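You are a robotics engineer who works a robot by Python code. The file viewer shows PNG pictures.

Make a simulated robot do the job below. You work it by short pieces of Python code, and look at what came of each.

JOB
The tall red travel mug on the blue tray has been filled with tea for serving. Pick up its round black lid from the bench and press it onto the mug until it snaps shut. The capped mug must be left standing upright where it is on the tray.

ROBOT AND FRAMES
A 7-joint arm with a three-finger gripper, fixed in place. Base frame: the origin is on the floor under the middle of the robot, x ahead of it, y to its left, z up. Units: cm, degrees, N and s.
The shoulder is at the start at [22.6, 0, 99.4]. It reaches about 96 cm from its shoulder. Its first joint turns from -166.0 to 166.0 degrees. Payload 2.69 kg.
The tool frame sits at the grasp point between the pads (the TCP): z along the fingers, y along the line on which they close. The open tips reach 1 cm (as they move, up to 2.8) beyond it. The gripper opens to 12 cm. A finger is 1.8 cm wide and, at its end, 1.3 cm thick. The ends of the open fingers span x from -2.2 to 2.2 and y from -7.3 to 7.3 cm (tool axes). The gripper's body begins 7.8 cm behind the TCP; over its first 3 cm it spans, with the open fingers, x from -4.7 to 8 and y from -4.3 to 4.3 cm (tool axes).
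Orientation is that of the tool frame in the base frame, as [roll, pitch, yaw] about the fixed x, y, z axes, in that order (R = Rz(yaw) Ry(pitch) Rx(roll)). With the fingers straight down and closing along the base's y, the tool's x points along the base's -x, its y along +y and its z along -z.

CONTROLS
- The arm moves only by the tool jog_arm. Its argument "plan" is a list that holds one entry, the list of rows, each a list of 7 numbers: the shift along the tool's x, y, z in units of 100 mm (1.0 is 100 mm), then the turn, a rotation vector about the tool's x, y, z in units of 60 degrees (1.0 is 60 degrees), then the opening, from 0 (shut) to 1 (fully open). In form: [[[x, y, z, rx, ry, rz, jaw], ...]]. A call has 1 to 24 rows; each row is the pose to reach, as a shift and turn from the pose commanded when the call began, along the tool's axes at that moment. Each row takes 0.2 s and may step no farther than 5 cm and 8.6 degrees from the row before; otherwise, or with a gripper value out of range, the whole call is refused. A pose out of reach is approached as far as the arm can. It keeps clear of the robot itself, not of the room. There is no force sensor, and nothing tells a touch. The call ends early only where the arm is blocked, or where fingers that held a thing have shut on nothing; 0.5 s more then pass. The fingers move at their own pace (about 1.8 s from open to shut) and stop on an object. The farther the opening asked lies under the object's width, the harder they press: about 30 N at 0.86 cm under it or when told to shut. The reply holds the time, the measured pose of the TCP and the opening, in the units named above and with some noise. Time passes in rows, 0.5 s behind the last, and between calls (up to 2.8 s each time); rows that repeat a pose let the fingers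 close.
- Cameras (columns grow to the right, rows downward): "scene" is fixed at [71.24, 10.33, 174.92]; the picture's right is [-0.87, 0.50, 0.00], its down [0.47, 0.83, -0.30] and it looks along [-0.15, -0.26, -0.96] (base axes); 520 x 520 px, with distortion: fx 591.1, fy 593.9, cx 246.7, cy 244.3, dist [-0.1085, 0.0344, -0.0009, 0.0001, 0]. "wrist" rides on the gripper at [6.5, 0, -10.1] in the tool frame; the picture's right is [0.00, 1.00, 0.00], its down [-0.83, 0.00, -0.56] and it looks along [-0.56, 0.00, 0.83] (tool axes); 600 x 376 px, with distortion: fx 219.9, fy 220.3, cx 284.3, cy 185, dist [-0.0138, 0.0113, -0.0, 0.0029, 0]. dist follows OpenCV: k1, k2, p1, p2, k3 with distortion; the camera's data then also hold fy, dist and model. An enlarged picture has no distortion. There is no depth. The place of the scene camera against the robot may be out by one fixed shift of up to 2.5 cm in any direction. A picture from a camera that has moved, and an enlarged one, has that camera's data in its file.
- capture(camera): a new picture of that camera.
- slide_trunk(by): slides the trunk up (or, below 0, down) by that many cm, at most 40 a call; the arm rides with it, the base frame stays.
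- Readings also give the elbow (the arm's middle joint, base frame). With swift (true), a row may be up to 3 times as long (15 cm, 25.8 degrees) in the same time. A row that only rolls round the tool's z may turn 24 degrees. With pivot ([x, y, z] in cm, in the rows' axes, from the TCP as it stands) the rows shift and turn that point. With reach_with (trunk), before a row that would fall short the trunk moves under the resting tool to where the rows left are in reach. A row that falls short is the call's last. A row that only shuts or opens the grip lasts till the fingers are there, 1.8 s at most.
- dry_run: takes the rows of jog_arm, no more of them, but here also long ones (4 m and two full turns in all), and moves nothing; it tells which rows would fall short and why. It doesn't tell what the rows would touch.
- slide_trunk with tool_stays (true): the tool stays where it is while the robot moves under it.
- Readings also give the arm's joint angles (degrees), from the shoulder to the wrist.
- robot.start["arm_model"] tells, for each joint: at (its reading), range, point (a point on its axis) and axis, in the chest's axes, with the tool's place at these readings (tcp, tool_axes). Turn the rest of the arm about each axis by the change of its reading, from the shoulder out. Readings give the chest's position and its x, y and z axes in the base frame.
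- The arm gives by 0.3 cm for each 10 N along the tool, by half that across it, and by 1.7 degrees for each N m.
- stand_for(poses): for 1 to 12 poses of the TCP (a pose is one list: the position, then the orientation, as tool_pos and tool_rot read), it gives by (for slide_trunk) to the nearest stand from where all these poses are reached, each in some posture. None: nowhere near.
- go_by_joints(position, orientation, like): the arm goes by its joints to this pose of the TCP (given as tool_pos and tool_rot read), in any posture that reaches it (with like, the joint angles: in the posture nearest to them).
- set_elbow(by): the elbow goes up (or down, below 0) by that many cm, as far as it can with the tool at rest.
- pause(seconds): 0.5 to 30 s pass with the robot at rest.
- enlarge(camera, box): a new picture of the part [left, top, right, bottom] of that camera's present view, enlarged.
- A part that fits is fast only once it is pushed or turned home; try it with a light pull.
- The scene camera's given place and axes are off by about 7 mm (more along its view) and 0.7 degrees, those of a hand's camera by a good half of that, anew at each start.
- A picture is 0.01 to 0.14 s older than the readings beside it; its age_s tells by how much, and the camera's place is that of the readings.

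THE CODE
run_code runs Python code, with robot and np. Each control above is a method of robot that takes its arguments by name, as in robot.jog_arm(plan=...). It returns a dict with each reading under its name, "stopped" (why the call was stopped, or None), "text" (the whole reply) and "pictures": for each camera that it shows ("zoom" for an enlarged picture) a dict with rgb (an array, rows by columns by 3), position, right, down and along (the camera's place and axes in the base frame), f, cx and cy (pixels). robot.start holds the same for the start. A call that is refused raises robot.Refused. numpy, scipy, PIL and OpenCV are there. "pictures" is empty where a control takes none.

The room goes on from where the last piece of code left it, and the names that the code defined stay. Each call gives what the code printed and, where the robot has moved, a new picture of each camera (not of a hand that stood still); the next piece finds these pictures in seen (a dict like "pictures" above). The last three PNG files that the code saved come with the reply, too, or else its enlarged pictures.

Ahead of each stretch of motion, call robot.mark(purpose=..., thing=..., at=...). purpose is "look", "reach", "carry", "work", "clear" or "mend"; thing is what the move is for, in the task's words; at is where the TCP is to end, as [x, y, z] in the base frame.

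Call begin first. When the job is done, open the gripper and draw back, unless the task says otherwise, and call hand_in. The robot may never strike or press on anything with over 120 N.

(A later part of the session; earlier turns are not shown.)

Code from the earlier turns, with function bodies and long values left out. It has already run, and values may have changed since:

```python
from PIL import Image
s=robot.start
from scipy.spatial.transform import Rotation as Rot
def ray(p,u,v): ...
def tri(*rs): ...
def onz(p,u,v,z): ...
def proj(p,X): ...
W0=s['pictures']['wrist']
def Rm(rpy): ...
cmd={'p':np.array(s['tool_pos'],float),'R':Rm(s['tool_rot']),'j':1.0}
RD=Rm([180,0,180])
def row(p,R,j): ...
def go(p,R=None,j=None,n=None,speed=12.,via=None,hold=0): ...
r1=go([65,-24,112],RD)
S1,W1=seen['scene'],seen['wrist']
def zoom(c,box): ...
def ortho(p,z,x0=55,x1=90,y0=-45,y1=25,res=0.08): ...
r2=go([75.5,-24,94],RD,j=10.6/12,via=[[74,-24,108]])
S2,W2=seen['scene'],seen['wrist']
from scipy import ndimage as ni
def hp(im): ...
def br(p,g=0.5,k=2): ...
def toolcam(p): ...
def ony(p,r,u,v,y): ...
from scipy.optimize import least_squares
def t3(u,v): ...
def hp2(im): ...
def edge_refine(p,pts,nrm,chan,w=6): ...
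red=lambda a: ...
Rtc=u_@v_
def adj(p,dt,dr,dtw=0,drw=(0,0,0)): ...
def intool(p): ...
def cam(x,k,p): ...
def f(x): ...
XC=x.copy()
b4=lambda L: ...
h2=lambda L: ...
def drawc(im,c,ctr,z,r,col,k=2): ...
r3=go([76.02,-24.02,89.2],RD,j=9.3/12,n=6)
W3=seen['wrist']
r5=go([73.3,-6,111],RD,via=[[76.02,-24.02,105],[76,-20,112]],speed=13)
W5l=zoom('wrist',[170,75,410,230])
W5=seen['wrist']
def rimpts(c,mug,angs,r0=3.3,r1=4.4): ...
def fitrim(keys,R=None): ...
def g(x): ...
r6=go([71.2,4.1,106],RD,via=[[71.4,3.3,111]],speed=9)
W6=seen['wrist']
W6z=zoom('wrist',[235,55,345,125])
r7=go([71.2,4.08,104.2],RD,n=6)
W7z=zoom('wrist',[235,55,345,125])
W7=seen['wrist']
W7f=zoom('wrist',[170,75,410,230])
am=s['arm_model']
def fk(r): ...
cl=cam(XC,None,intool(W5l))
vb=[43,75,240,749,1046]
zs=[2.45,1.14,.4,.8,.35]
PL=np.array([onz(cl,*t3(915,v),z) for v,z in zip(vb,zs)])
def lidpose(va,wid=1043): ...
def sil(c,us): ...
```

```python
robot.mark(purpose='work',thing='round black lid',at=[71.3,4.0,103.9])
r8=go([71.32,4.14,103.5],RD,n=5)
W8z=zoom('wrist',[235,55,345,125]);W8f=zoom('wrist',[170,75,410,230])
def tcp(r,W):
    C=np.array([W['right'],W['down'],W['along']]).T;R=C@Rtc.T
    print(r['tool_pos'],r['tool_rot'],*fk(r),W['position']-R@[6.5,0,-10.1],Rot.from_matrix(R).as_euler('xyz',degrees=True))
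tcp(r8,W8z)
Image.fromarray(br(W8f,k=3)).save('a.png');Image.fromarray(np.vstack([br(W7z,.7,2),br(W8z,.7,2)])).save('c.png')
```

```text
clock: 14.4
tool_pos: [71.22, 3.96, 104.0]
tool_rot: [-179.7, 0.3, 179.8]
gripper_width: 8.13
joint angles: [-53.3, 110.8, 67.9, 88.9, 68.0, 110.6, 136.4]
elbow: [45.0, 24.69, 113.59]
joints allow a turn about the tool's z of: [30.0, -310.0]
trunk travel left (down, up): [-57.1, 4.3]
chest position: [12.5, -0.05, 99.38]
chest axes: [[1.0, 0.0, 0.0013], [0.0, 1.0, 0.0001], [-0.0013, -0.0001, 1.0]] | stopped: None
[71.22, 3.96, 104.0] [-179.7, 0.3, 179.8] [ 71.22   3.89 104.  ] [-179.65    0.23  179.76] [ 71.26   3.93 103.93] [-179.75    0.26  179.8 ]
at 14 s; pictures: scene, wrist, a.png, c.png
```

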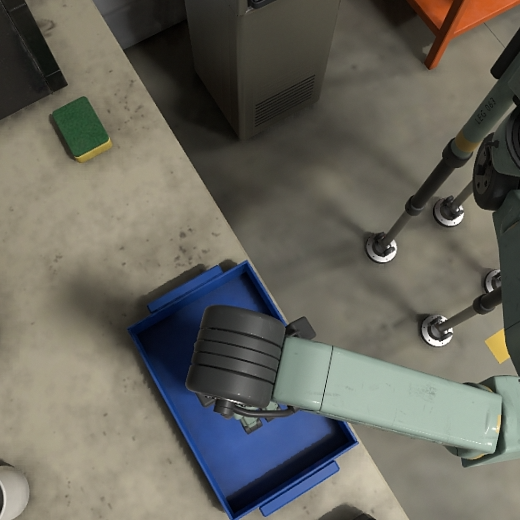

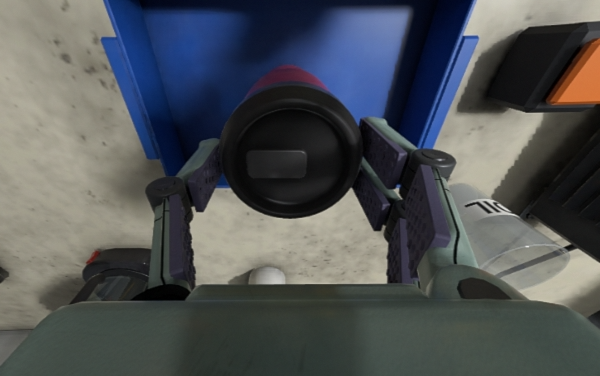

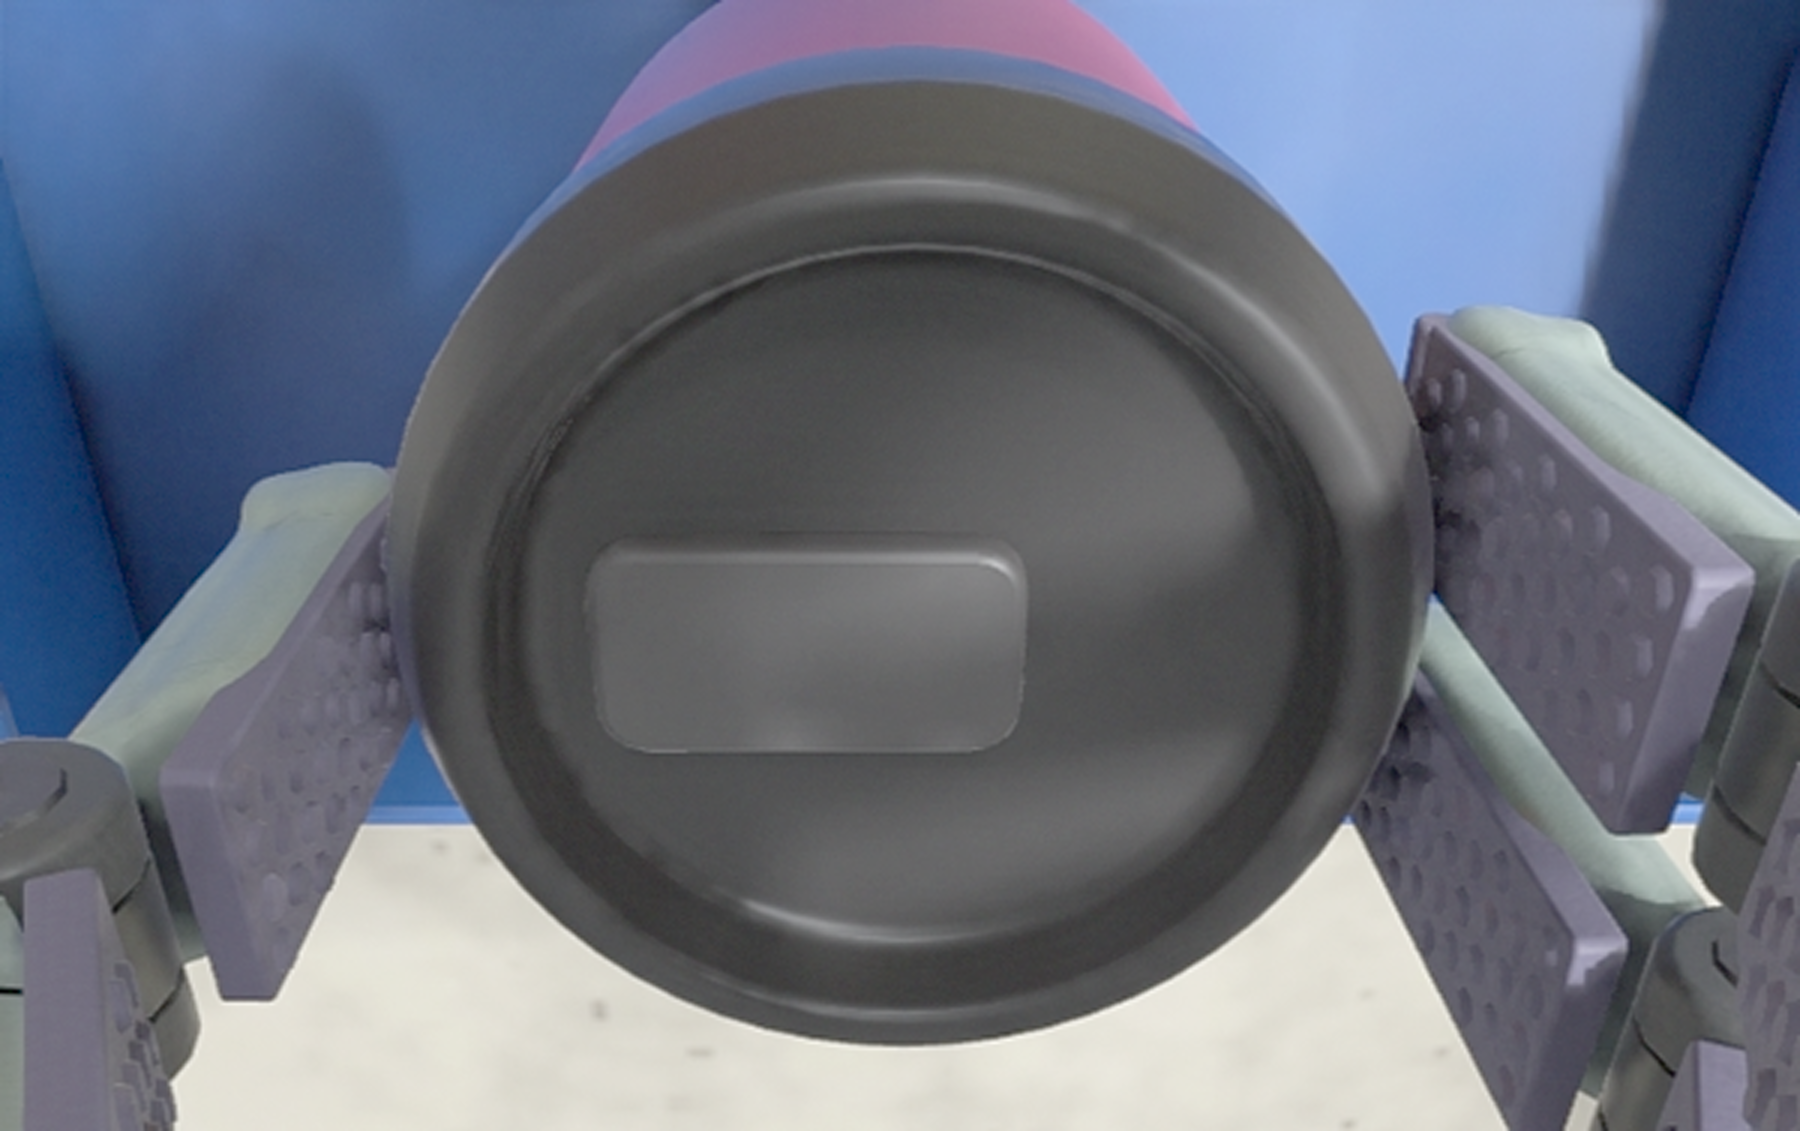

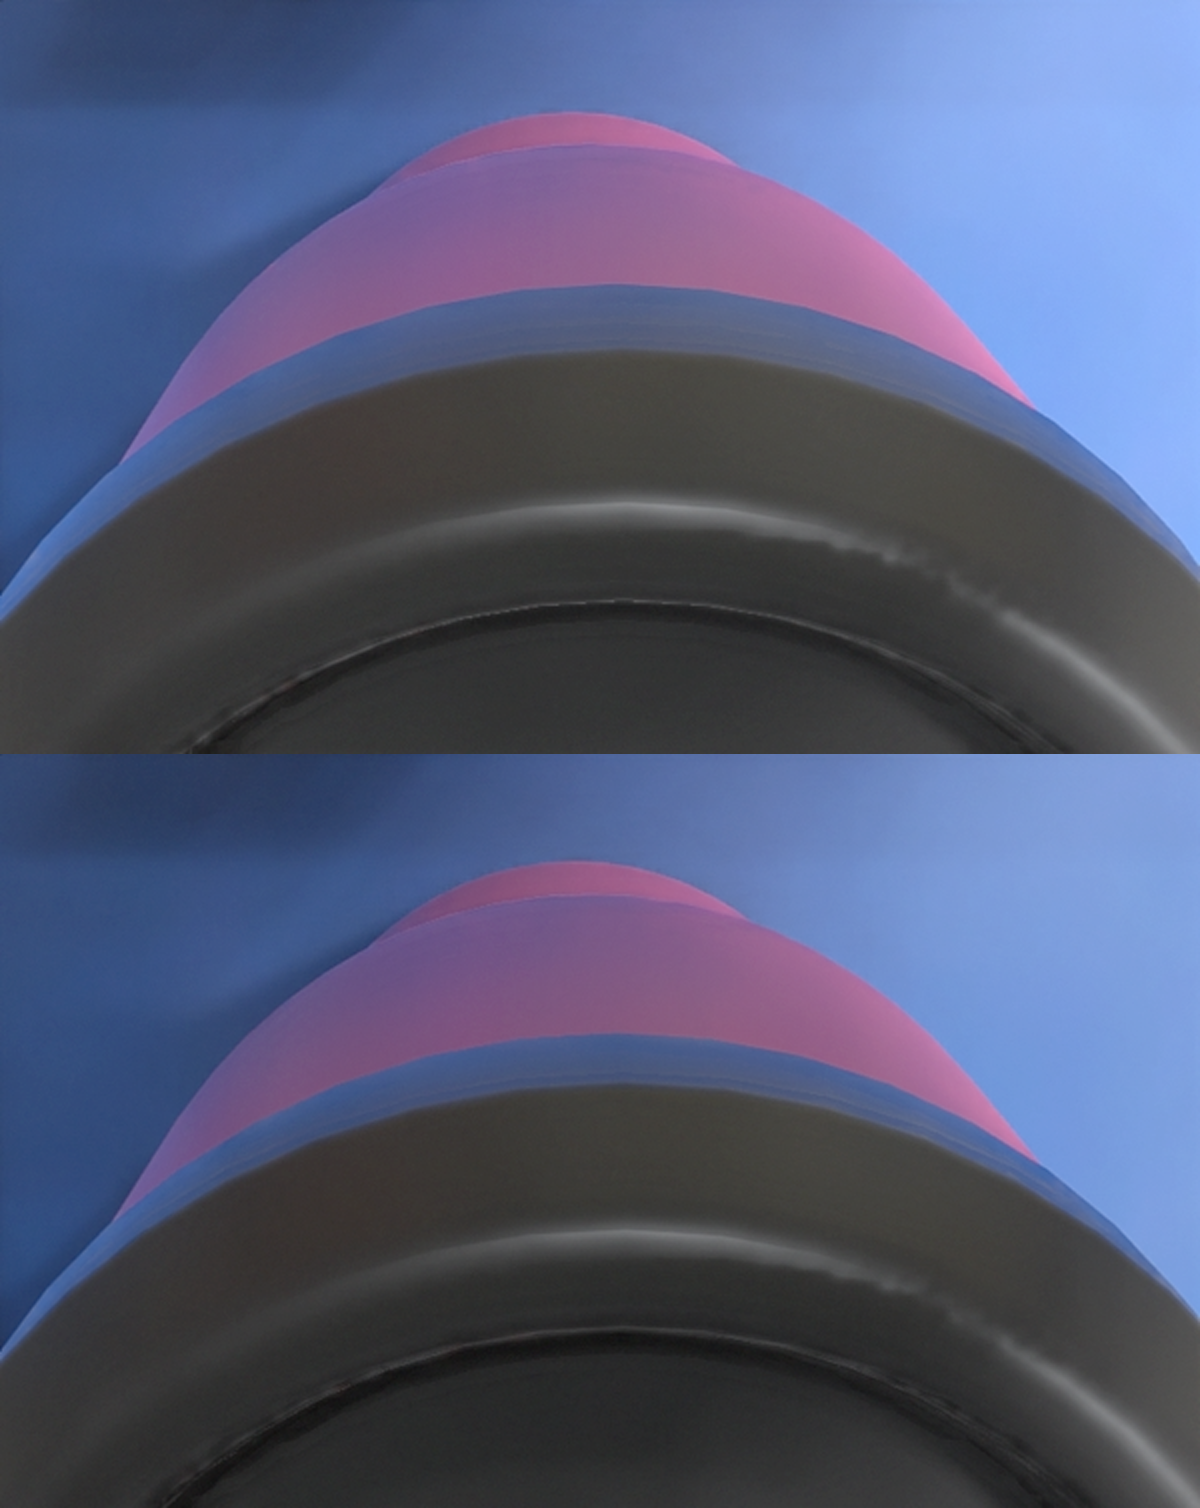

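```python
print(lidpose([45,79,244,753,1048],1045))
robot.mark(purpose='work',thing='round black lid',at=[71.3,4.0,103.9])
r9=go([71.38,4.16,102.9],RD,n=4)
W9z=zoom('wrist',[235,55,345,125]);W9f=zoom('wrist',[170,75,410,230])
tcp(r9,W9z)
Image.fromarray(br(W9f,k=3)).save('a.png');Image.fromarray(np.vstack([br(W8z,.7,2),br(W9z,.7,2)])).save('c.png')
```

```text
(array([-0.01, -0.03,  0.3 ]), array([-0.  , -0.17,  0.21, -0.21,  0.17, -0.05]))
clock: 15.6
tool_pos: [71.22, 3.98, 103.99]
tool_rot: [-179.7, 0.3, 179.9]
gripper_width: 8.13
joint angles: [-53.3, 110.6, 68.0, 89.0, 68.2, 110.6, 136.4]
elbow: [45.37, 24.88, 113.14]
joints allow a turn about the tool's z of: [30.0, -310.0]
trunk travel left (down, up): [-57.1, 4.3]
chest position: [12.43, -0.01, 99.41]
chest axes: [[1.0, 0.0, 0.0021], [0.0, 1.0, 0.0001], [-0.0021, -0.0001, 1.0]] | stopped: None
[71.22, 3.98, 103.99] [-179.7, 0.3, 179.9] [ 71.19   3.99 103.84] [-179.73    0.16  179.78] [ 71.16   3.84 104.15] [-179.81    0.27  179.93]
at 16 s; pictures: scene, wrist, a.png, c.png
```

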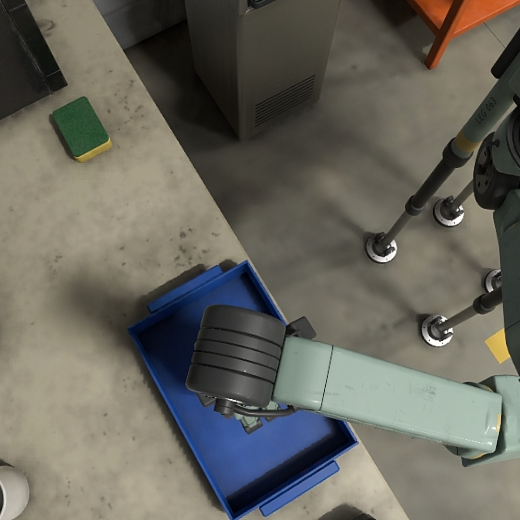

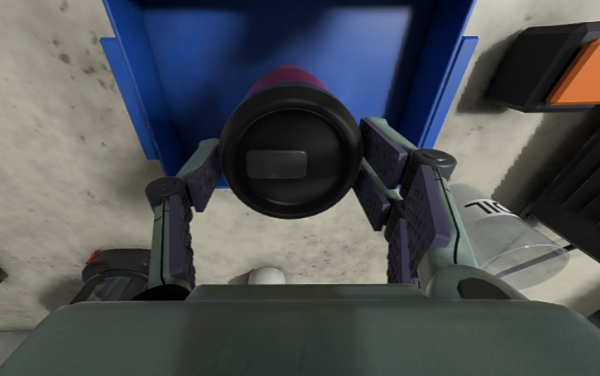

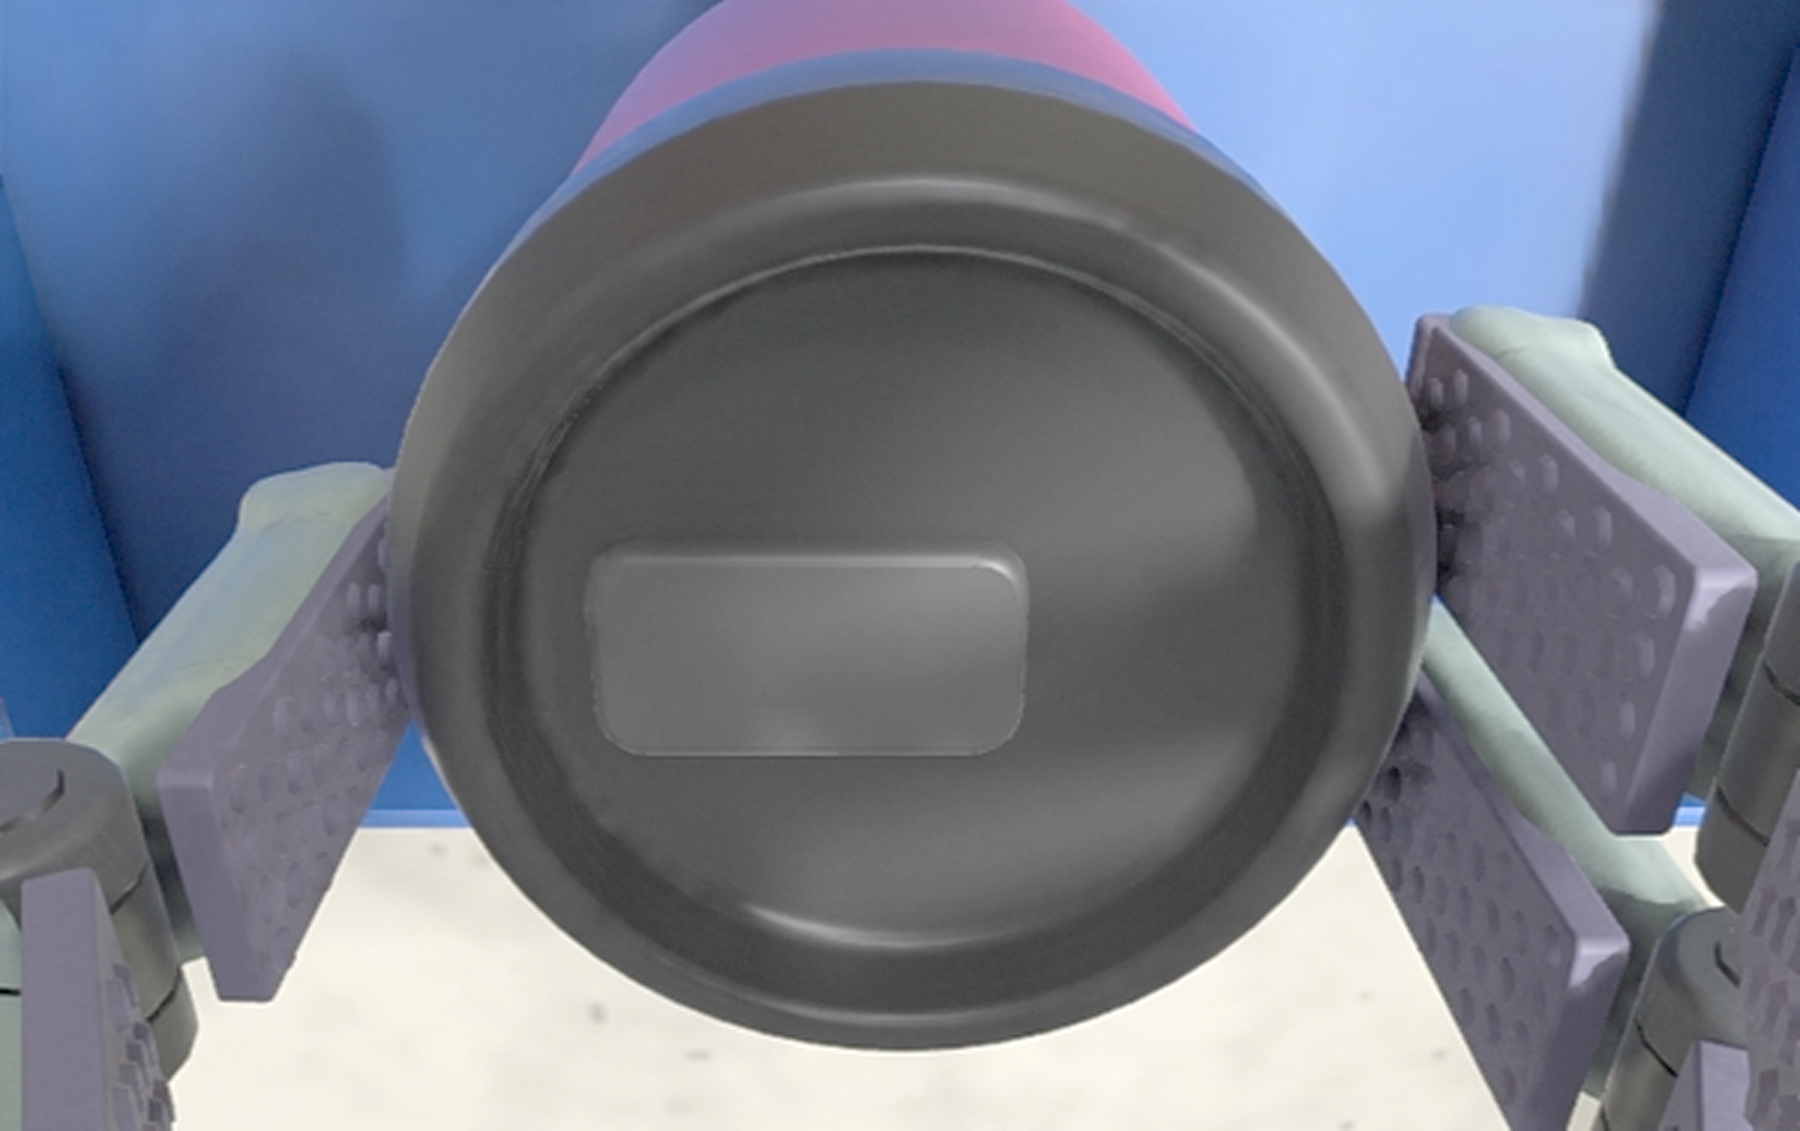

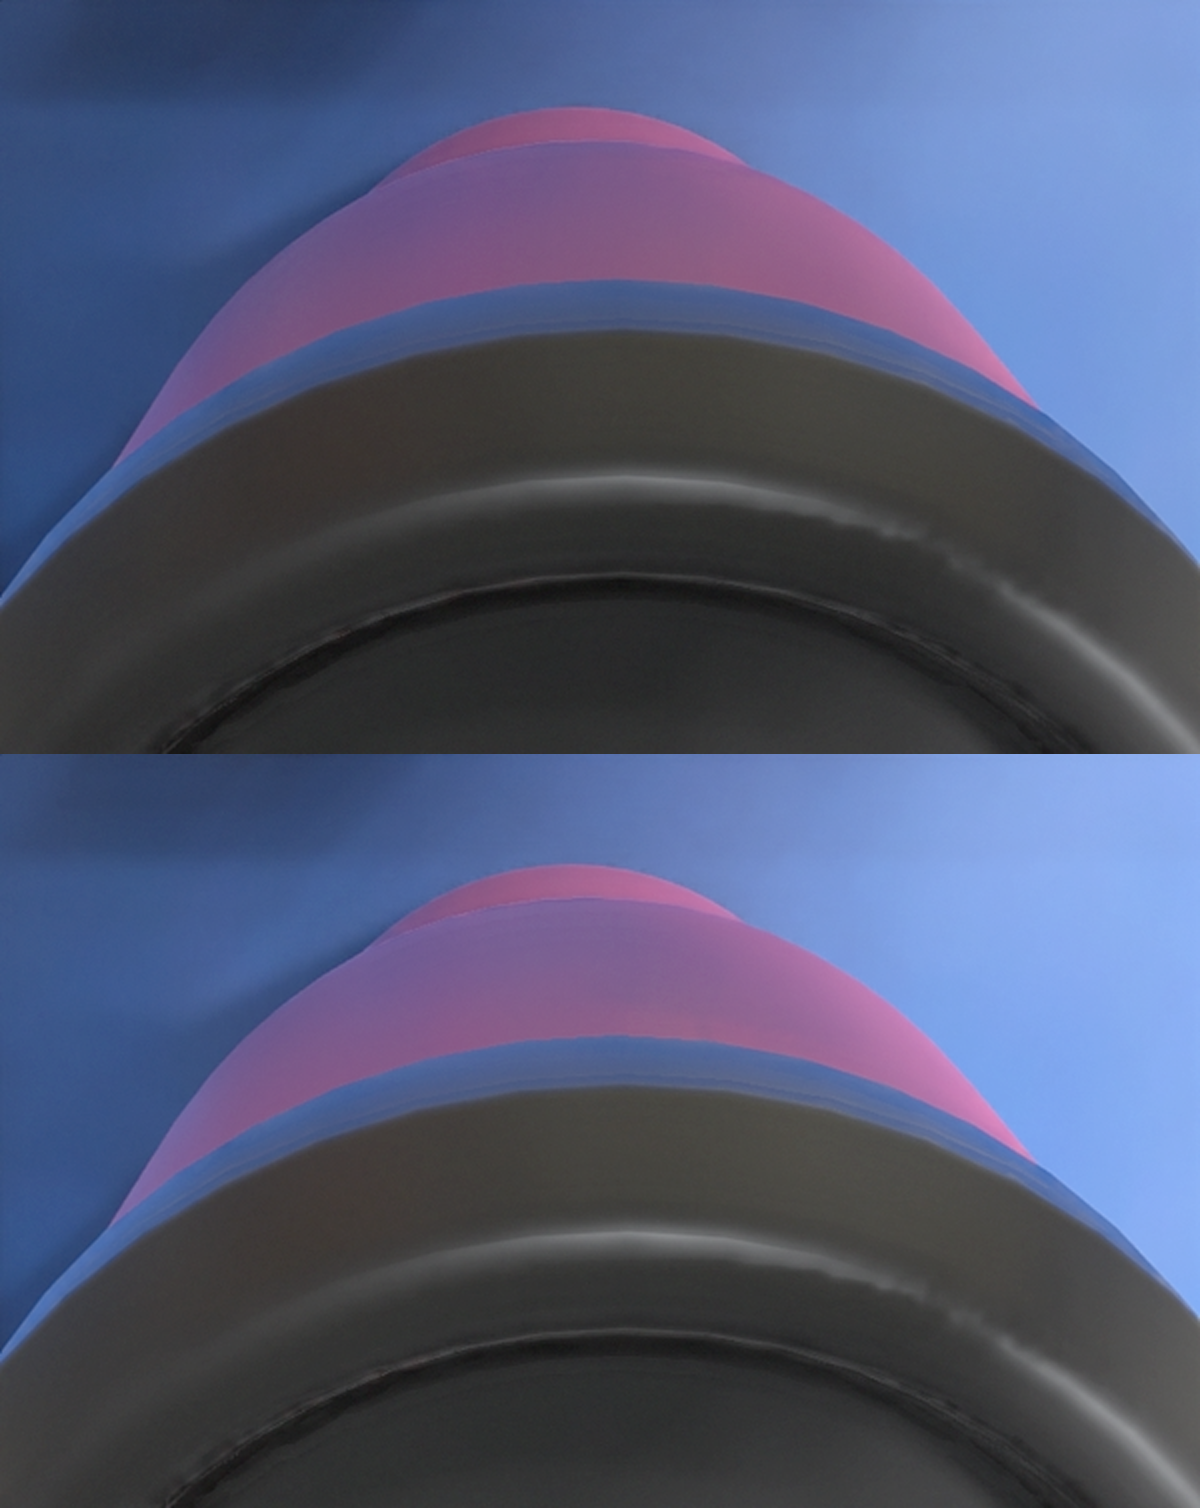

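```python
W9=seen['wrist']
robot.mark(purpose='work',thing='round black lid',at=[71.25,4.0,104.4])
r10=go([71.24,4.1,104.8],RD,n=6)
W10z=zoom('wrist',[235,55,345,125]);W10f=zoom('wrist',[170,75,410,230])
tcp(r10,W10z)
def widths(c):
    a=c['rgb'].astype(float);im=a[...,0]/(a[...,1]+1);out=[]
    for v in(64,100,120,140,170):
        g=np.gradient(ni.gaussian_filter1d(im[v],1.2));on=np.where(im[v]>1.0)[0];out.append((int(on[0]),int(on[-1])))
    return out
for c in(W6z,W7z,W8z,W9z,W10z):print(widths(c))
Image.fromarray(np.vstack([br(W9z,.7,2),br(W10z,.7,2)])).save('c.png')
```

```text
clock: 17.2
tool_pos: [71.25, 4.06, 104.42]
tool_rot: [-179.8, -0.1, 179.7]
gripper_width: 8.13
joint angles: [-53.0, 111.3, 67.7, 87.9, 67.7, 111.4, 136.7]
elbow: [45.4, 24.33, 113.38]
joints allow a turn about the tool's z of: [30.0, -310.0]
trunk travel left (down, up): [-57.1, 4.3]
chest position: [12.64, 0.03, 99.24]
chest axes: [[1.0, 0.0, -0.0006], [0.0, 1.0, 0.0], [0.0006, 0.0, 1.0]] | stopped: None
[71.25, 4.06, 104.42] [-179.8, -0.1, 179.7] [ 71.35   4.09 104.46] [-179.79   -0.05  179.84] [ 71.36   3.96 104.64] [-179.82   -0.09  179.83]
[(223, 342), (162, 416), (136, 441), (116, 461), (94, 486)]
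[(237, 335), (181, 408), (151, 439), (126, 462), (100, 490)]
[(232, 344), (178, 411), (148, 442), (124, 465), (98, 492)]
[(234, 338), (179, 408), (148, 439), (124, 462), (98, 490)]
[(237, 335), (181, 406), (150, 438), (125, 461), (98, 489)]
at 17 s; pictures: scene, wrist, c.png
```

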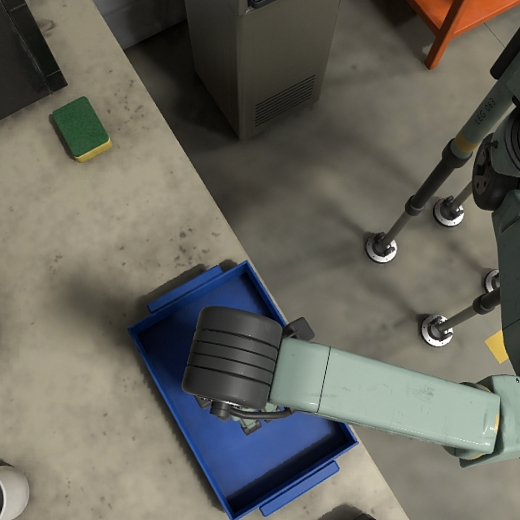

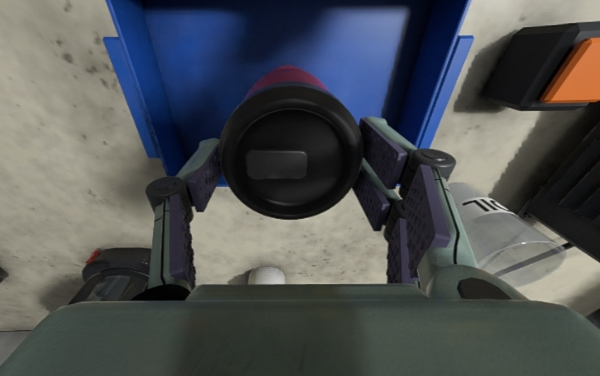

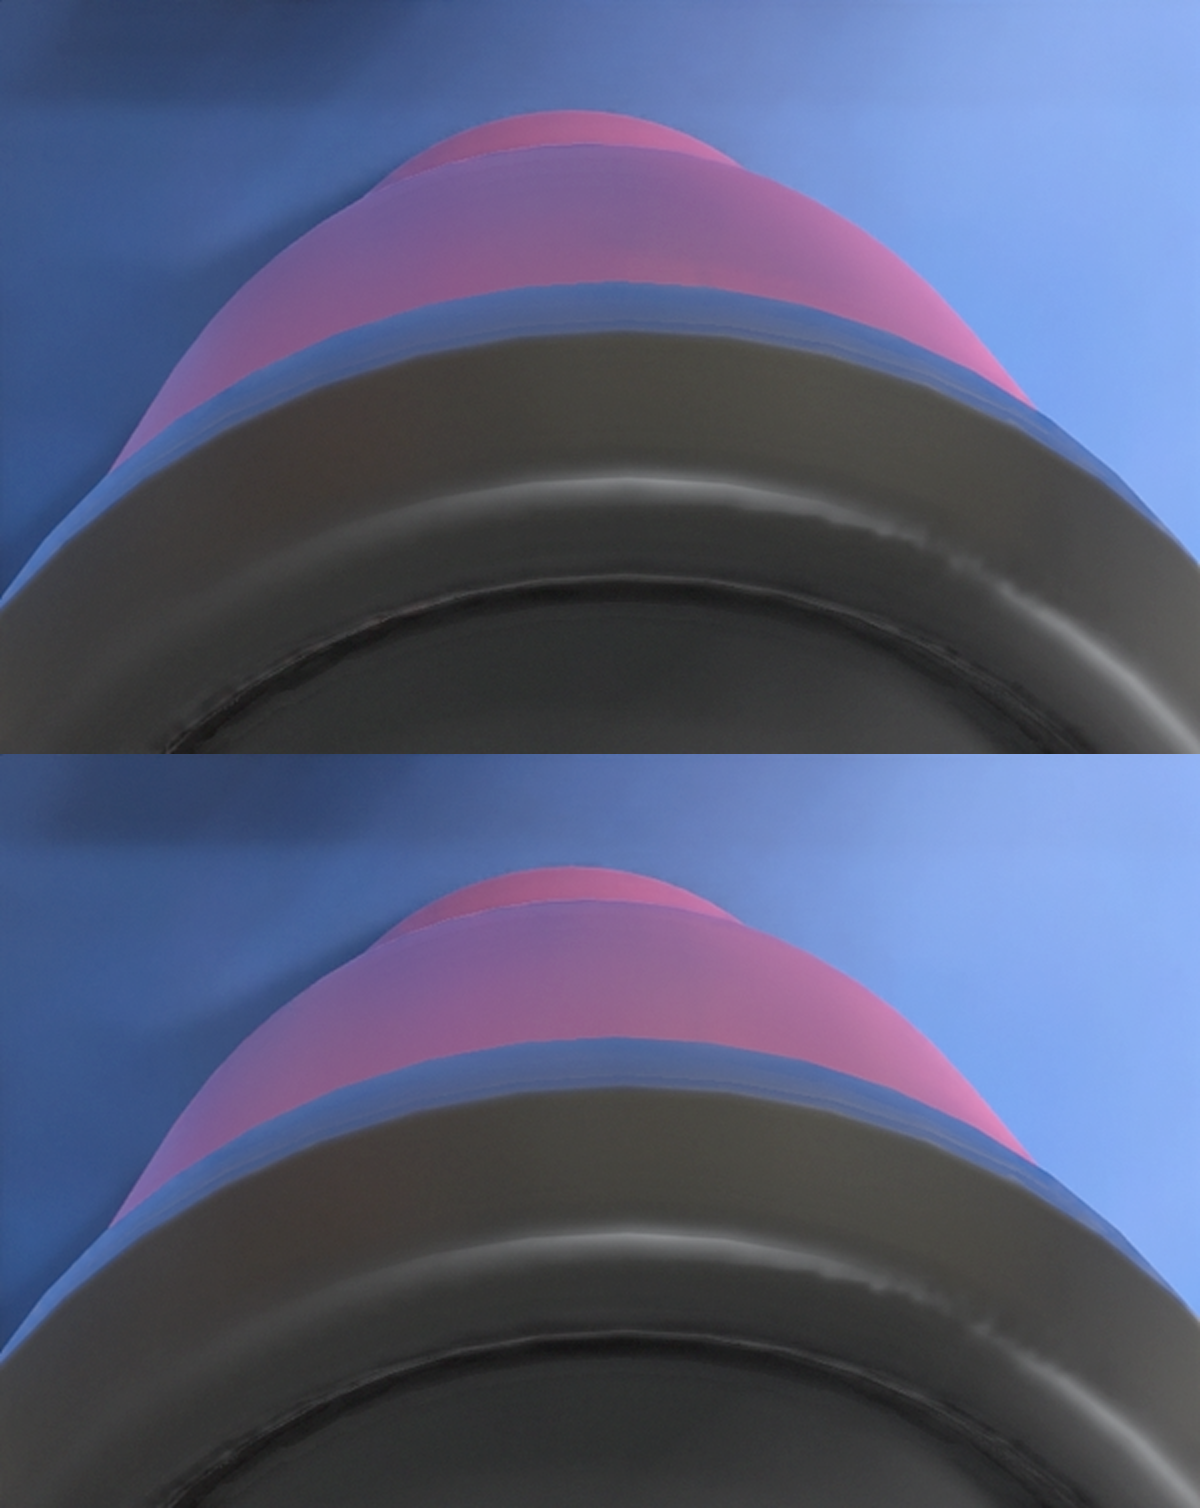

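```python
robot.mark(purpose='carry',thing='capped red travel mug',at=[71.22,4.0,104.0])
r11=go([71.22,4.08,104.1],RD,n=4)
robot.mark(purpose='clear',thing='capped red travel mug',at=[72,-10,114])
r12=robot.jog_arm(plan=[[[0,0,0,0,0,0,1.0]]]);cmd['j']=1.0;print(r12['gripper_width'])
if r12['gripper_width']>10:
    r13=go([72,-10,114],RD,via=[[71.22,4.08,112],[71.4,2,114]],speed=12)
    Sz=zoom('scene',[190,330,290,430]);Wz=zoom('wrist',[330,30,500,160])
```

```text
clock: 18.3
tool_pos: [71.32, 3.97, 103.93]
tool_rot: [-179.6, 0.0, 179.8]
gripper_width: 8.13
joint angles: [-53.4, 110.7, 67.7, 89.0, 67.9, 110.9, 136.2]
elbow: [45.03, 24.65, 113.41]
joints allow a turn about the tool's z of: [30.0, -310.0]
trunk travel left (down, up): [-57.1, 4.3]
chest position: [12.62, 0.03, 99.26]
chest axes: [[1.0, 0.0, -0.0003], [0.0, 1.0, 0.0], [0.0003, 0.0, 1.0]] | stopped: None
12.01
clock: 21.7
tool_pos: [71.78, -10.3, 113.83]
tool_rot: [-179.6, 0.0, 179.8]
gripper_width: 12.01
joint angles: [-31.8, 124.4, 72.6, 70.1, 60.2, 114.8, 129.7]
elbow: [48.93, 12.6, 120.29]
joints allow a turn about the tool's z of: [40.0, -300.0]
trunk travel left (down, up): [-57.1, 4.3]
chest position: [12.6, 0.03, 99.28]
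chest axes: [[1.0, 0.0, 0.0], [0.0, 1.0, 0.0], [0.0, 0.0, 1.0]] | stopped: None
at 22 s; pictures: scene, wrist, 057_zoom.png, 058_zoom.png
```

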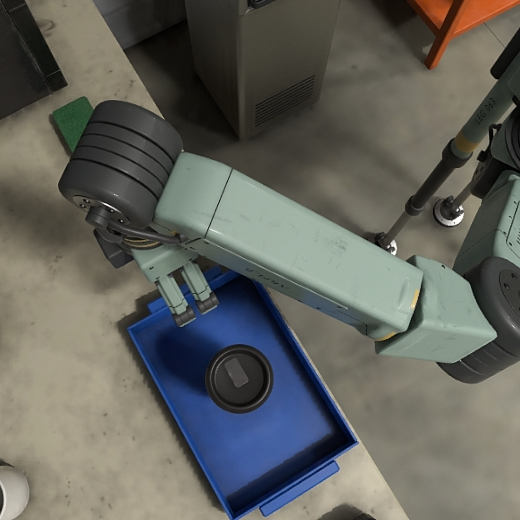

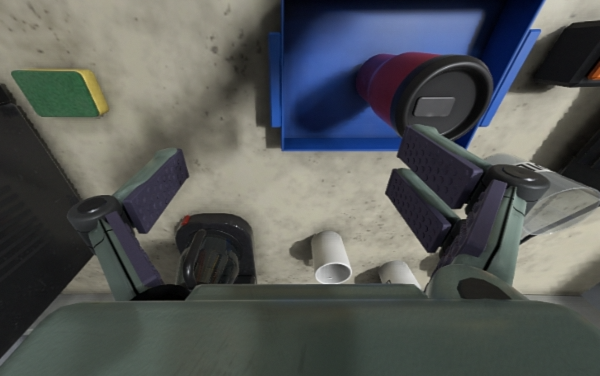

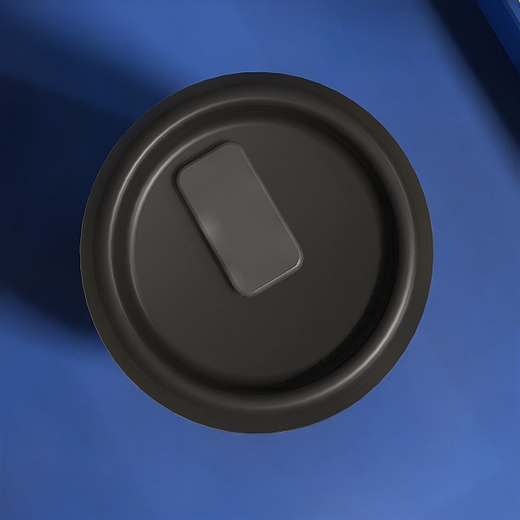

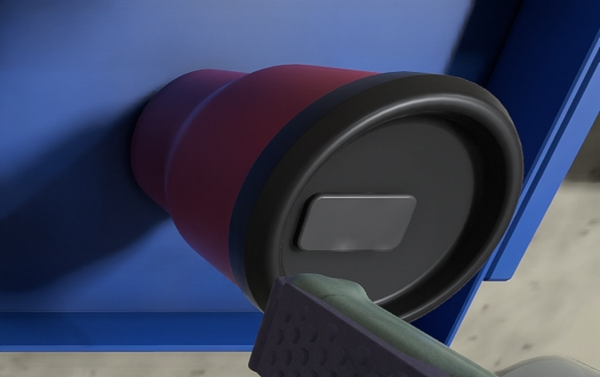

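Request:
hand_in()

```text
Handed in.
```

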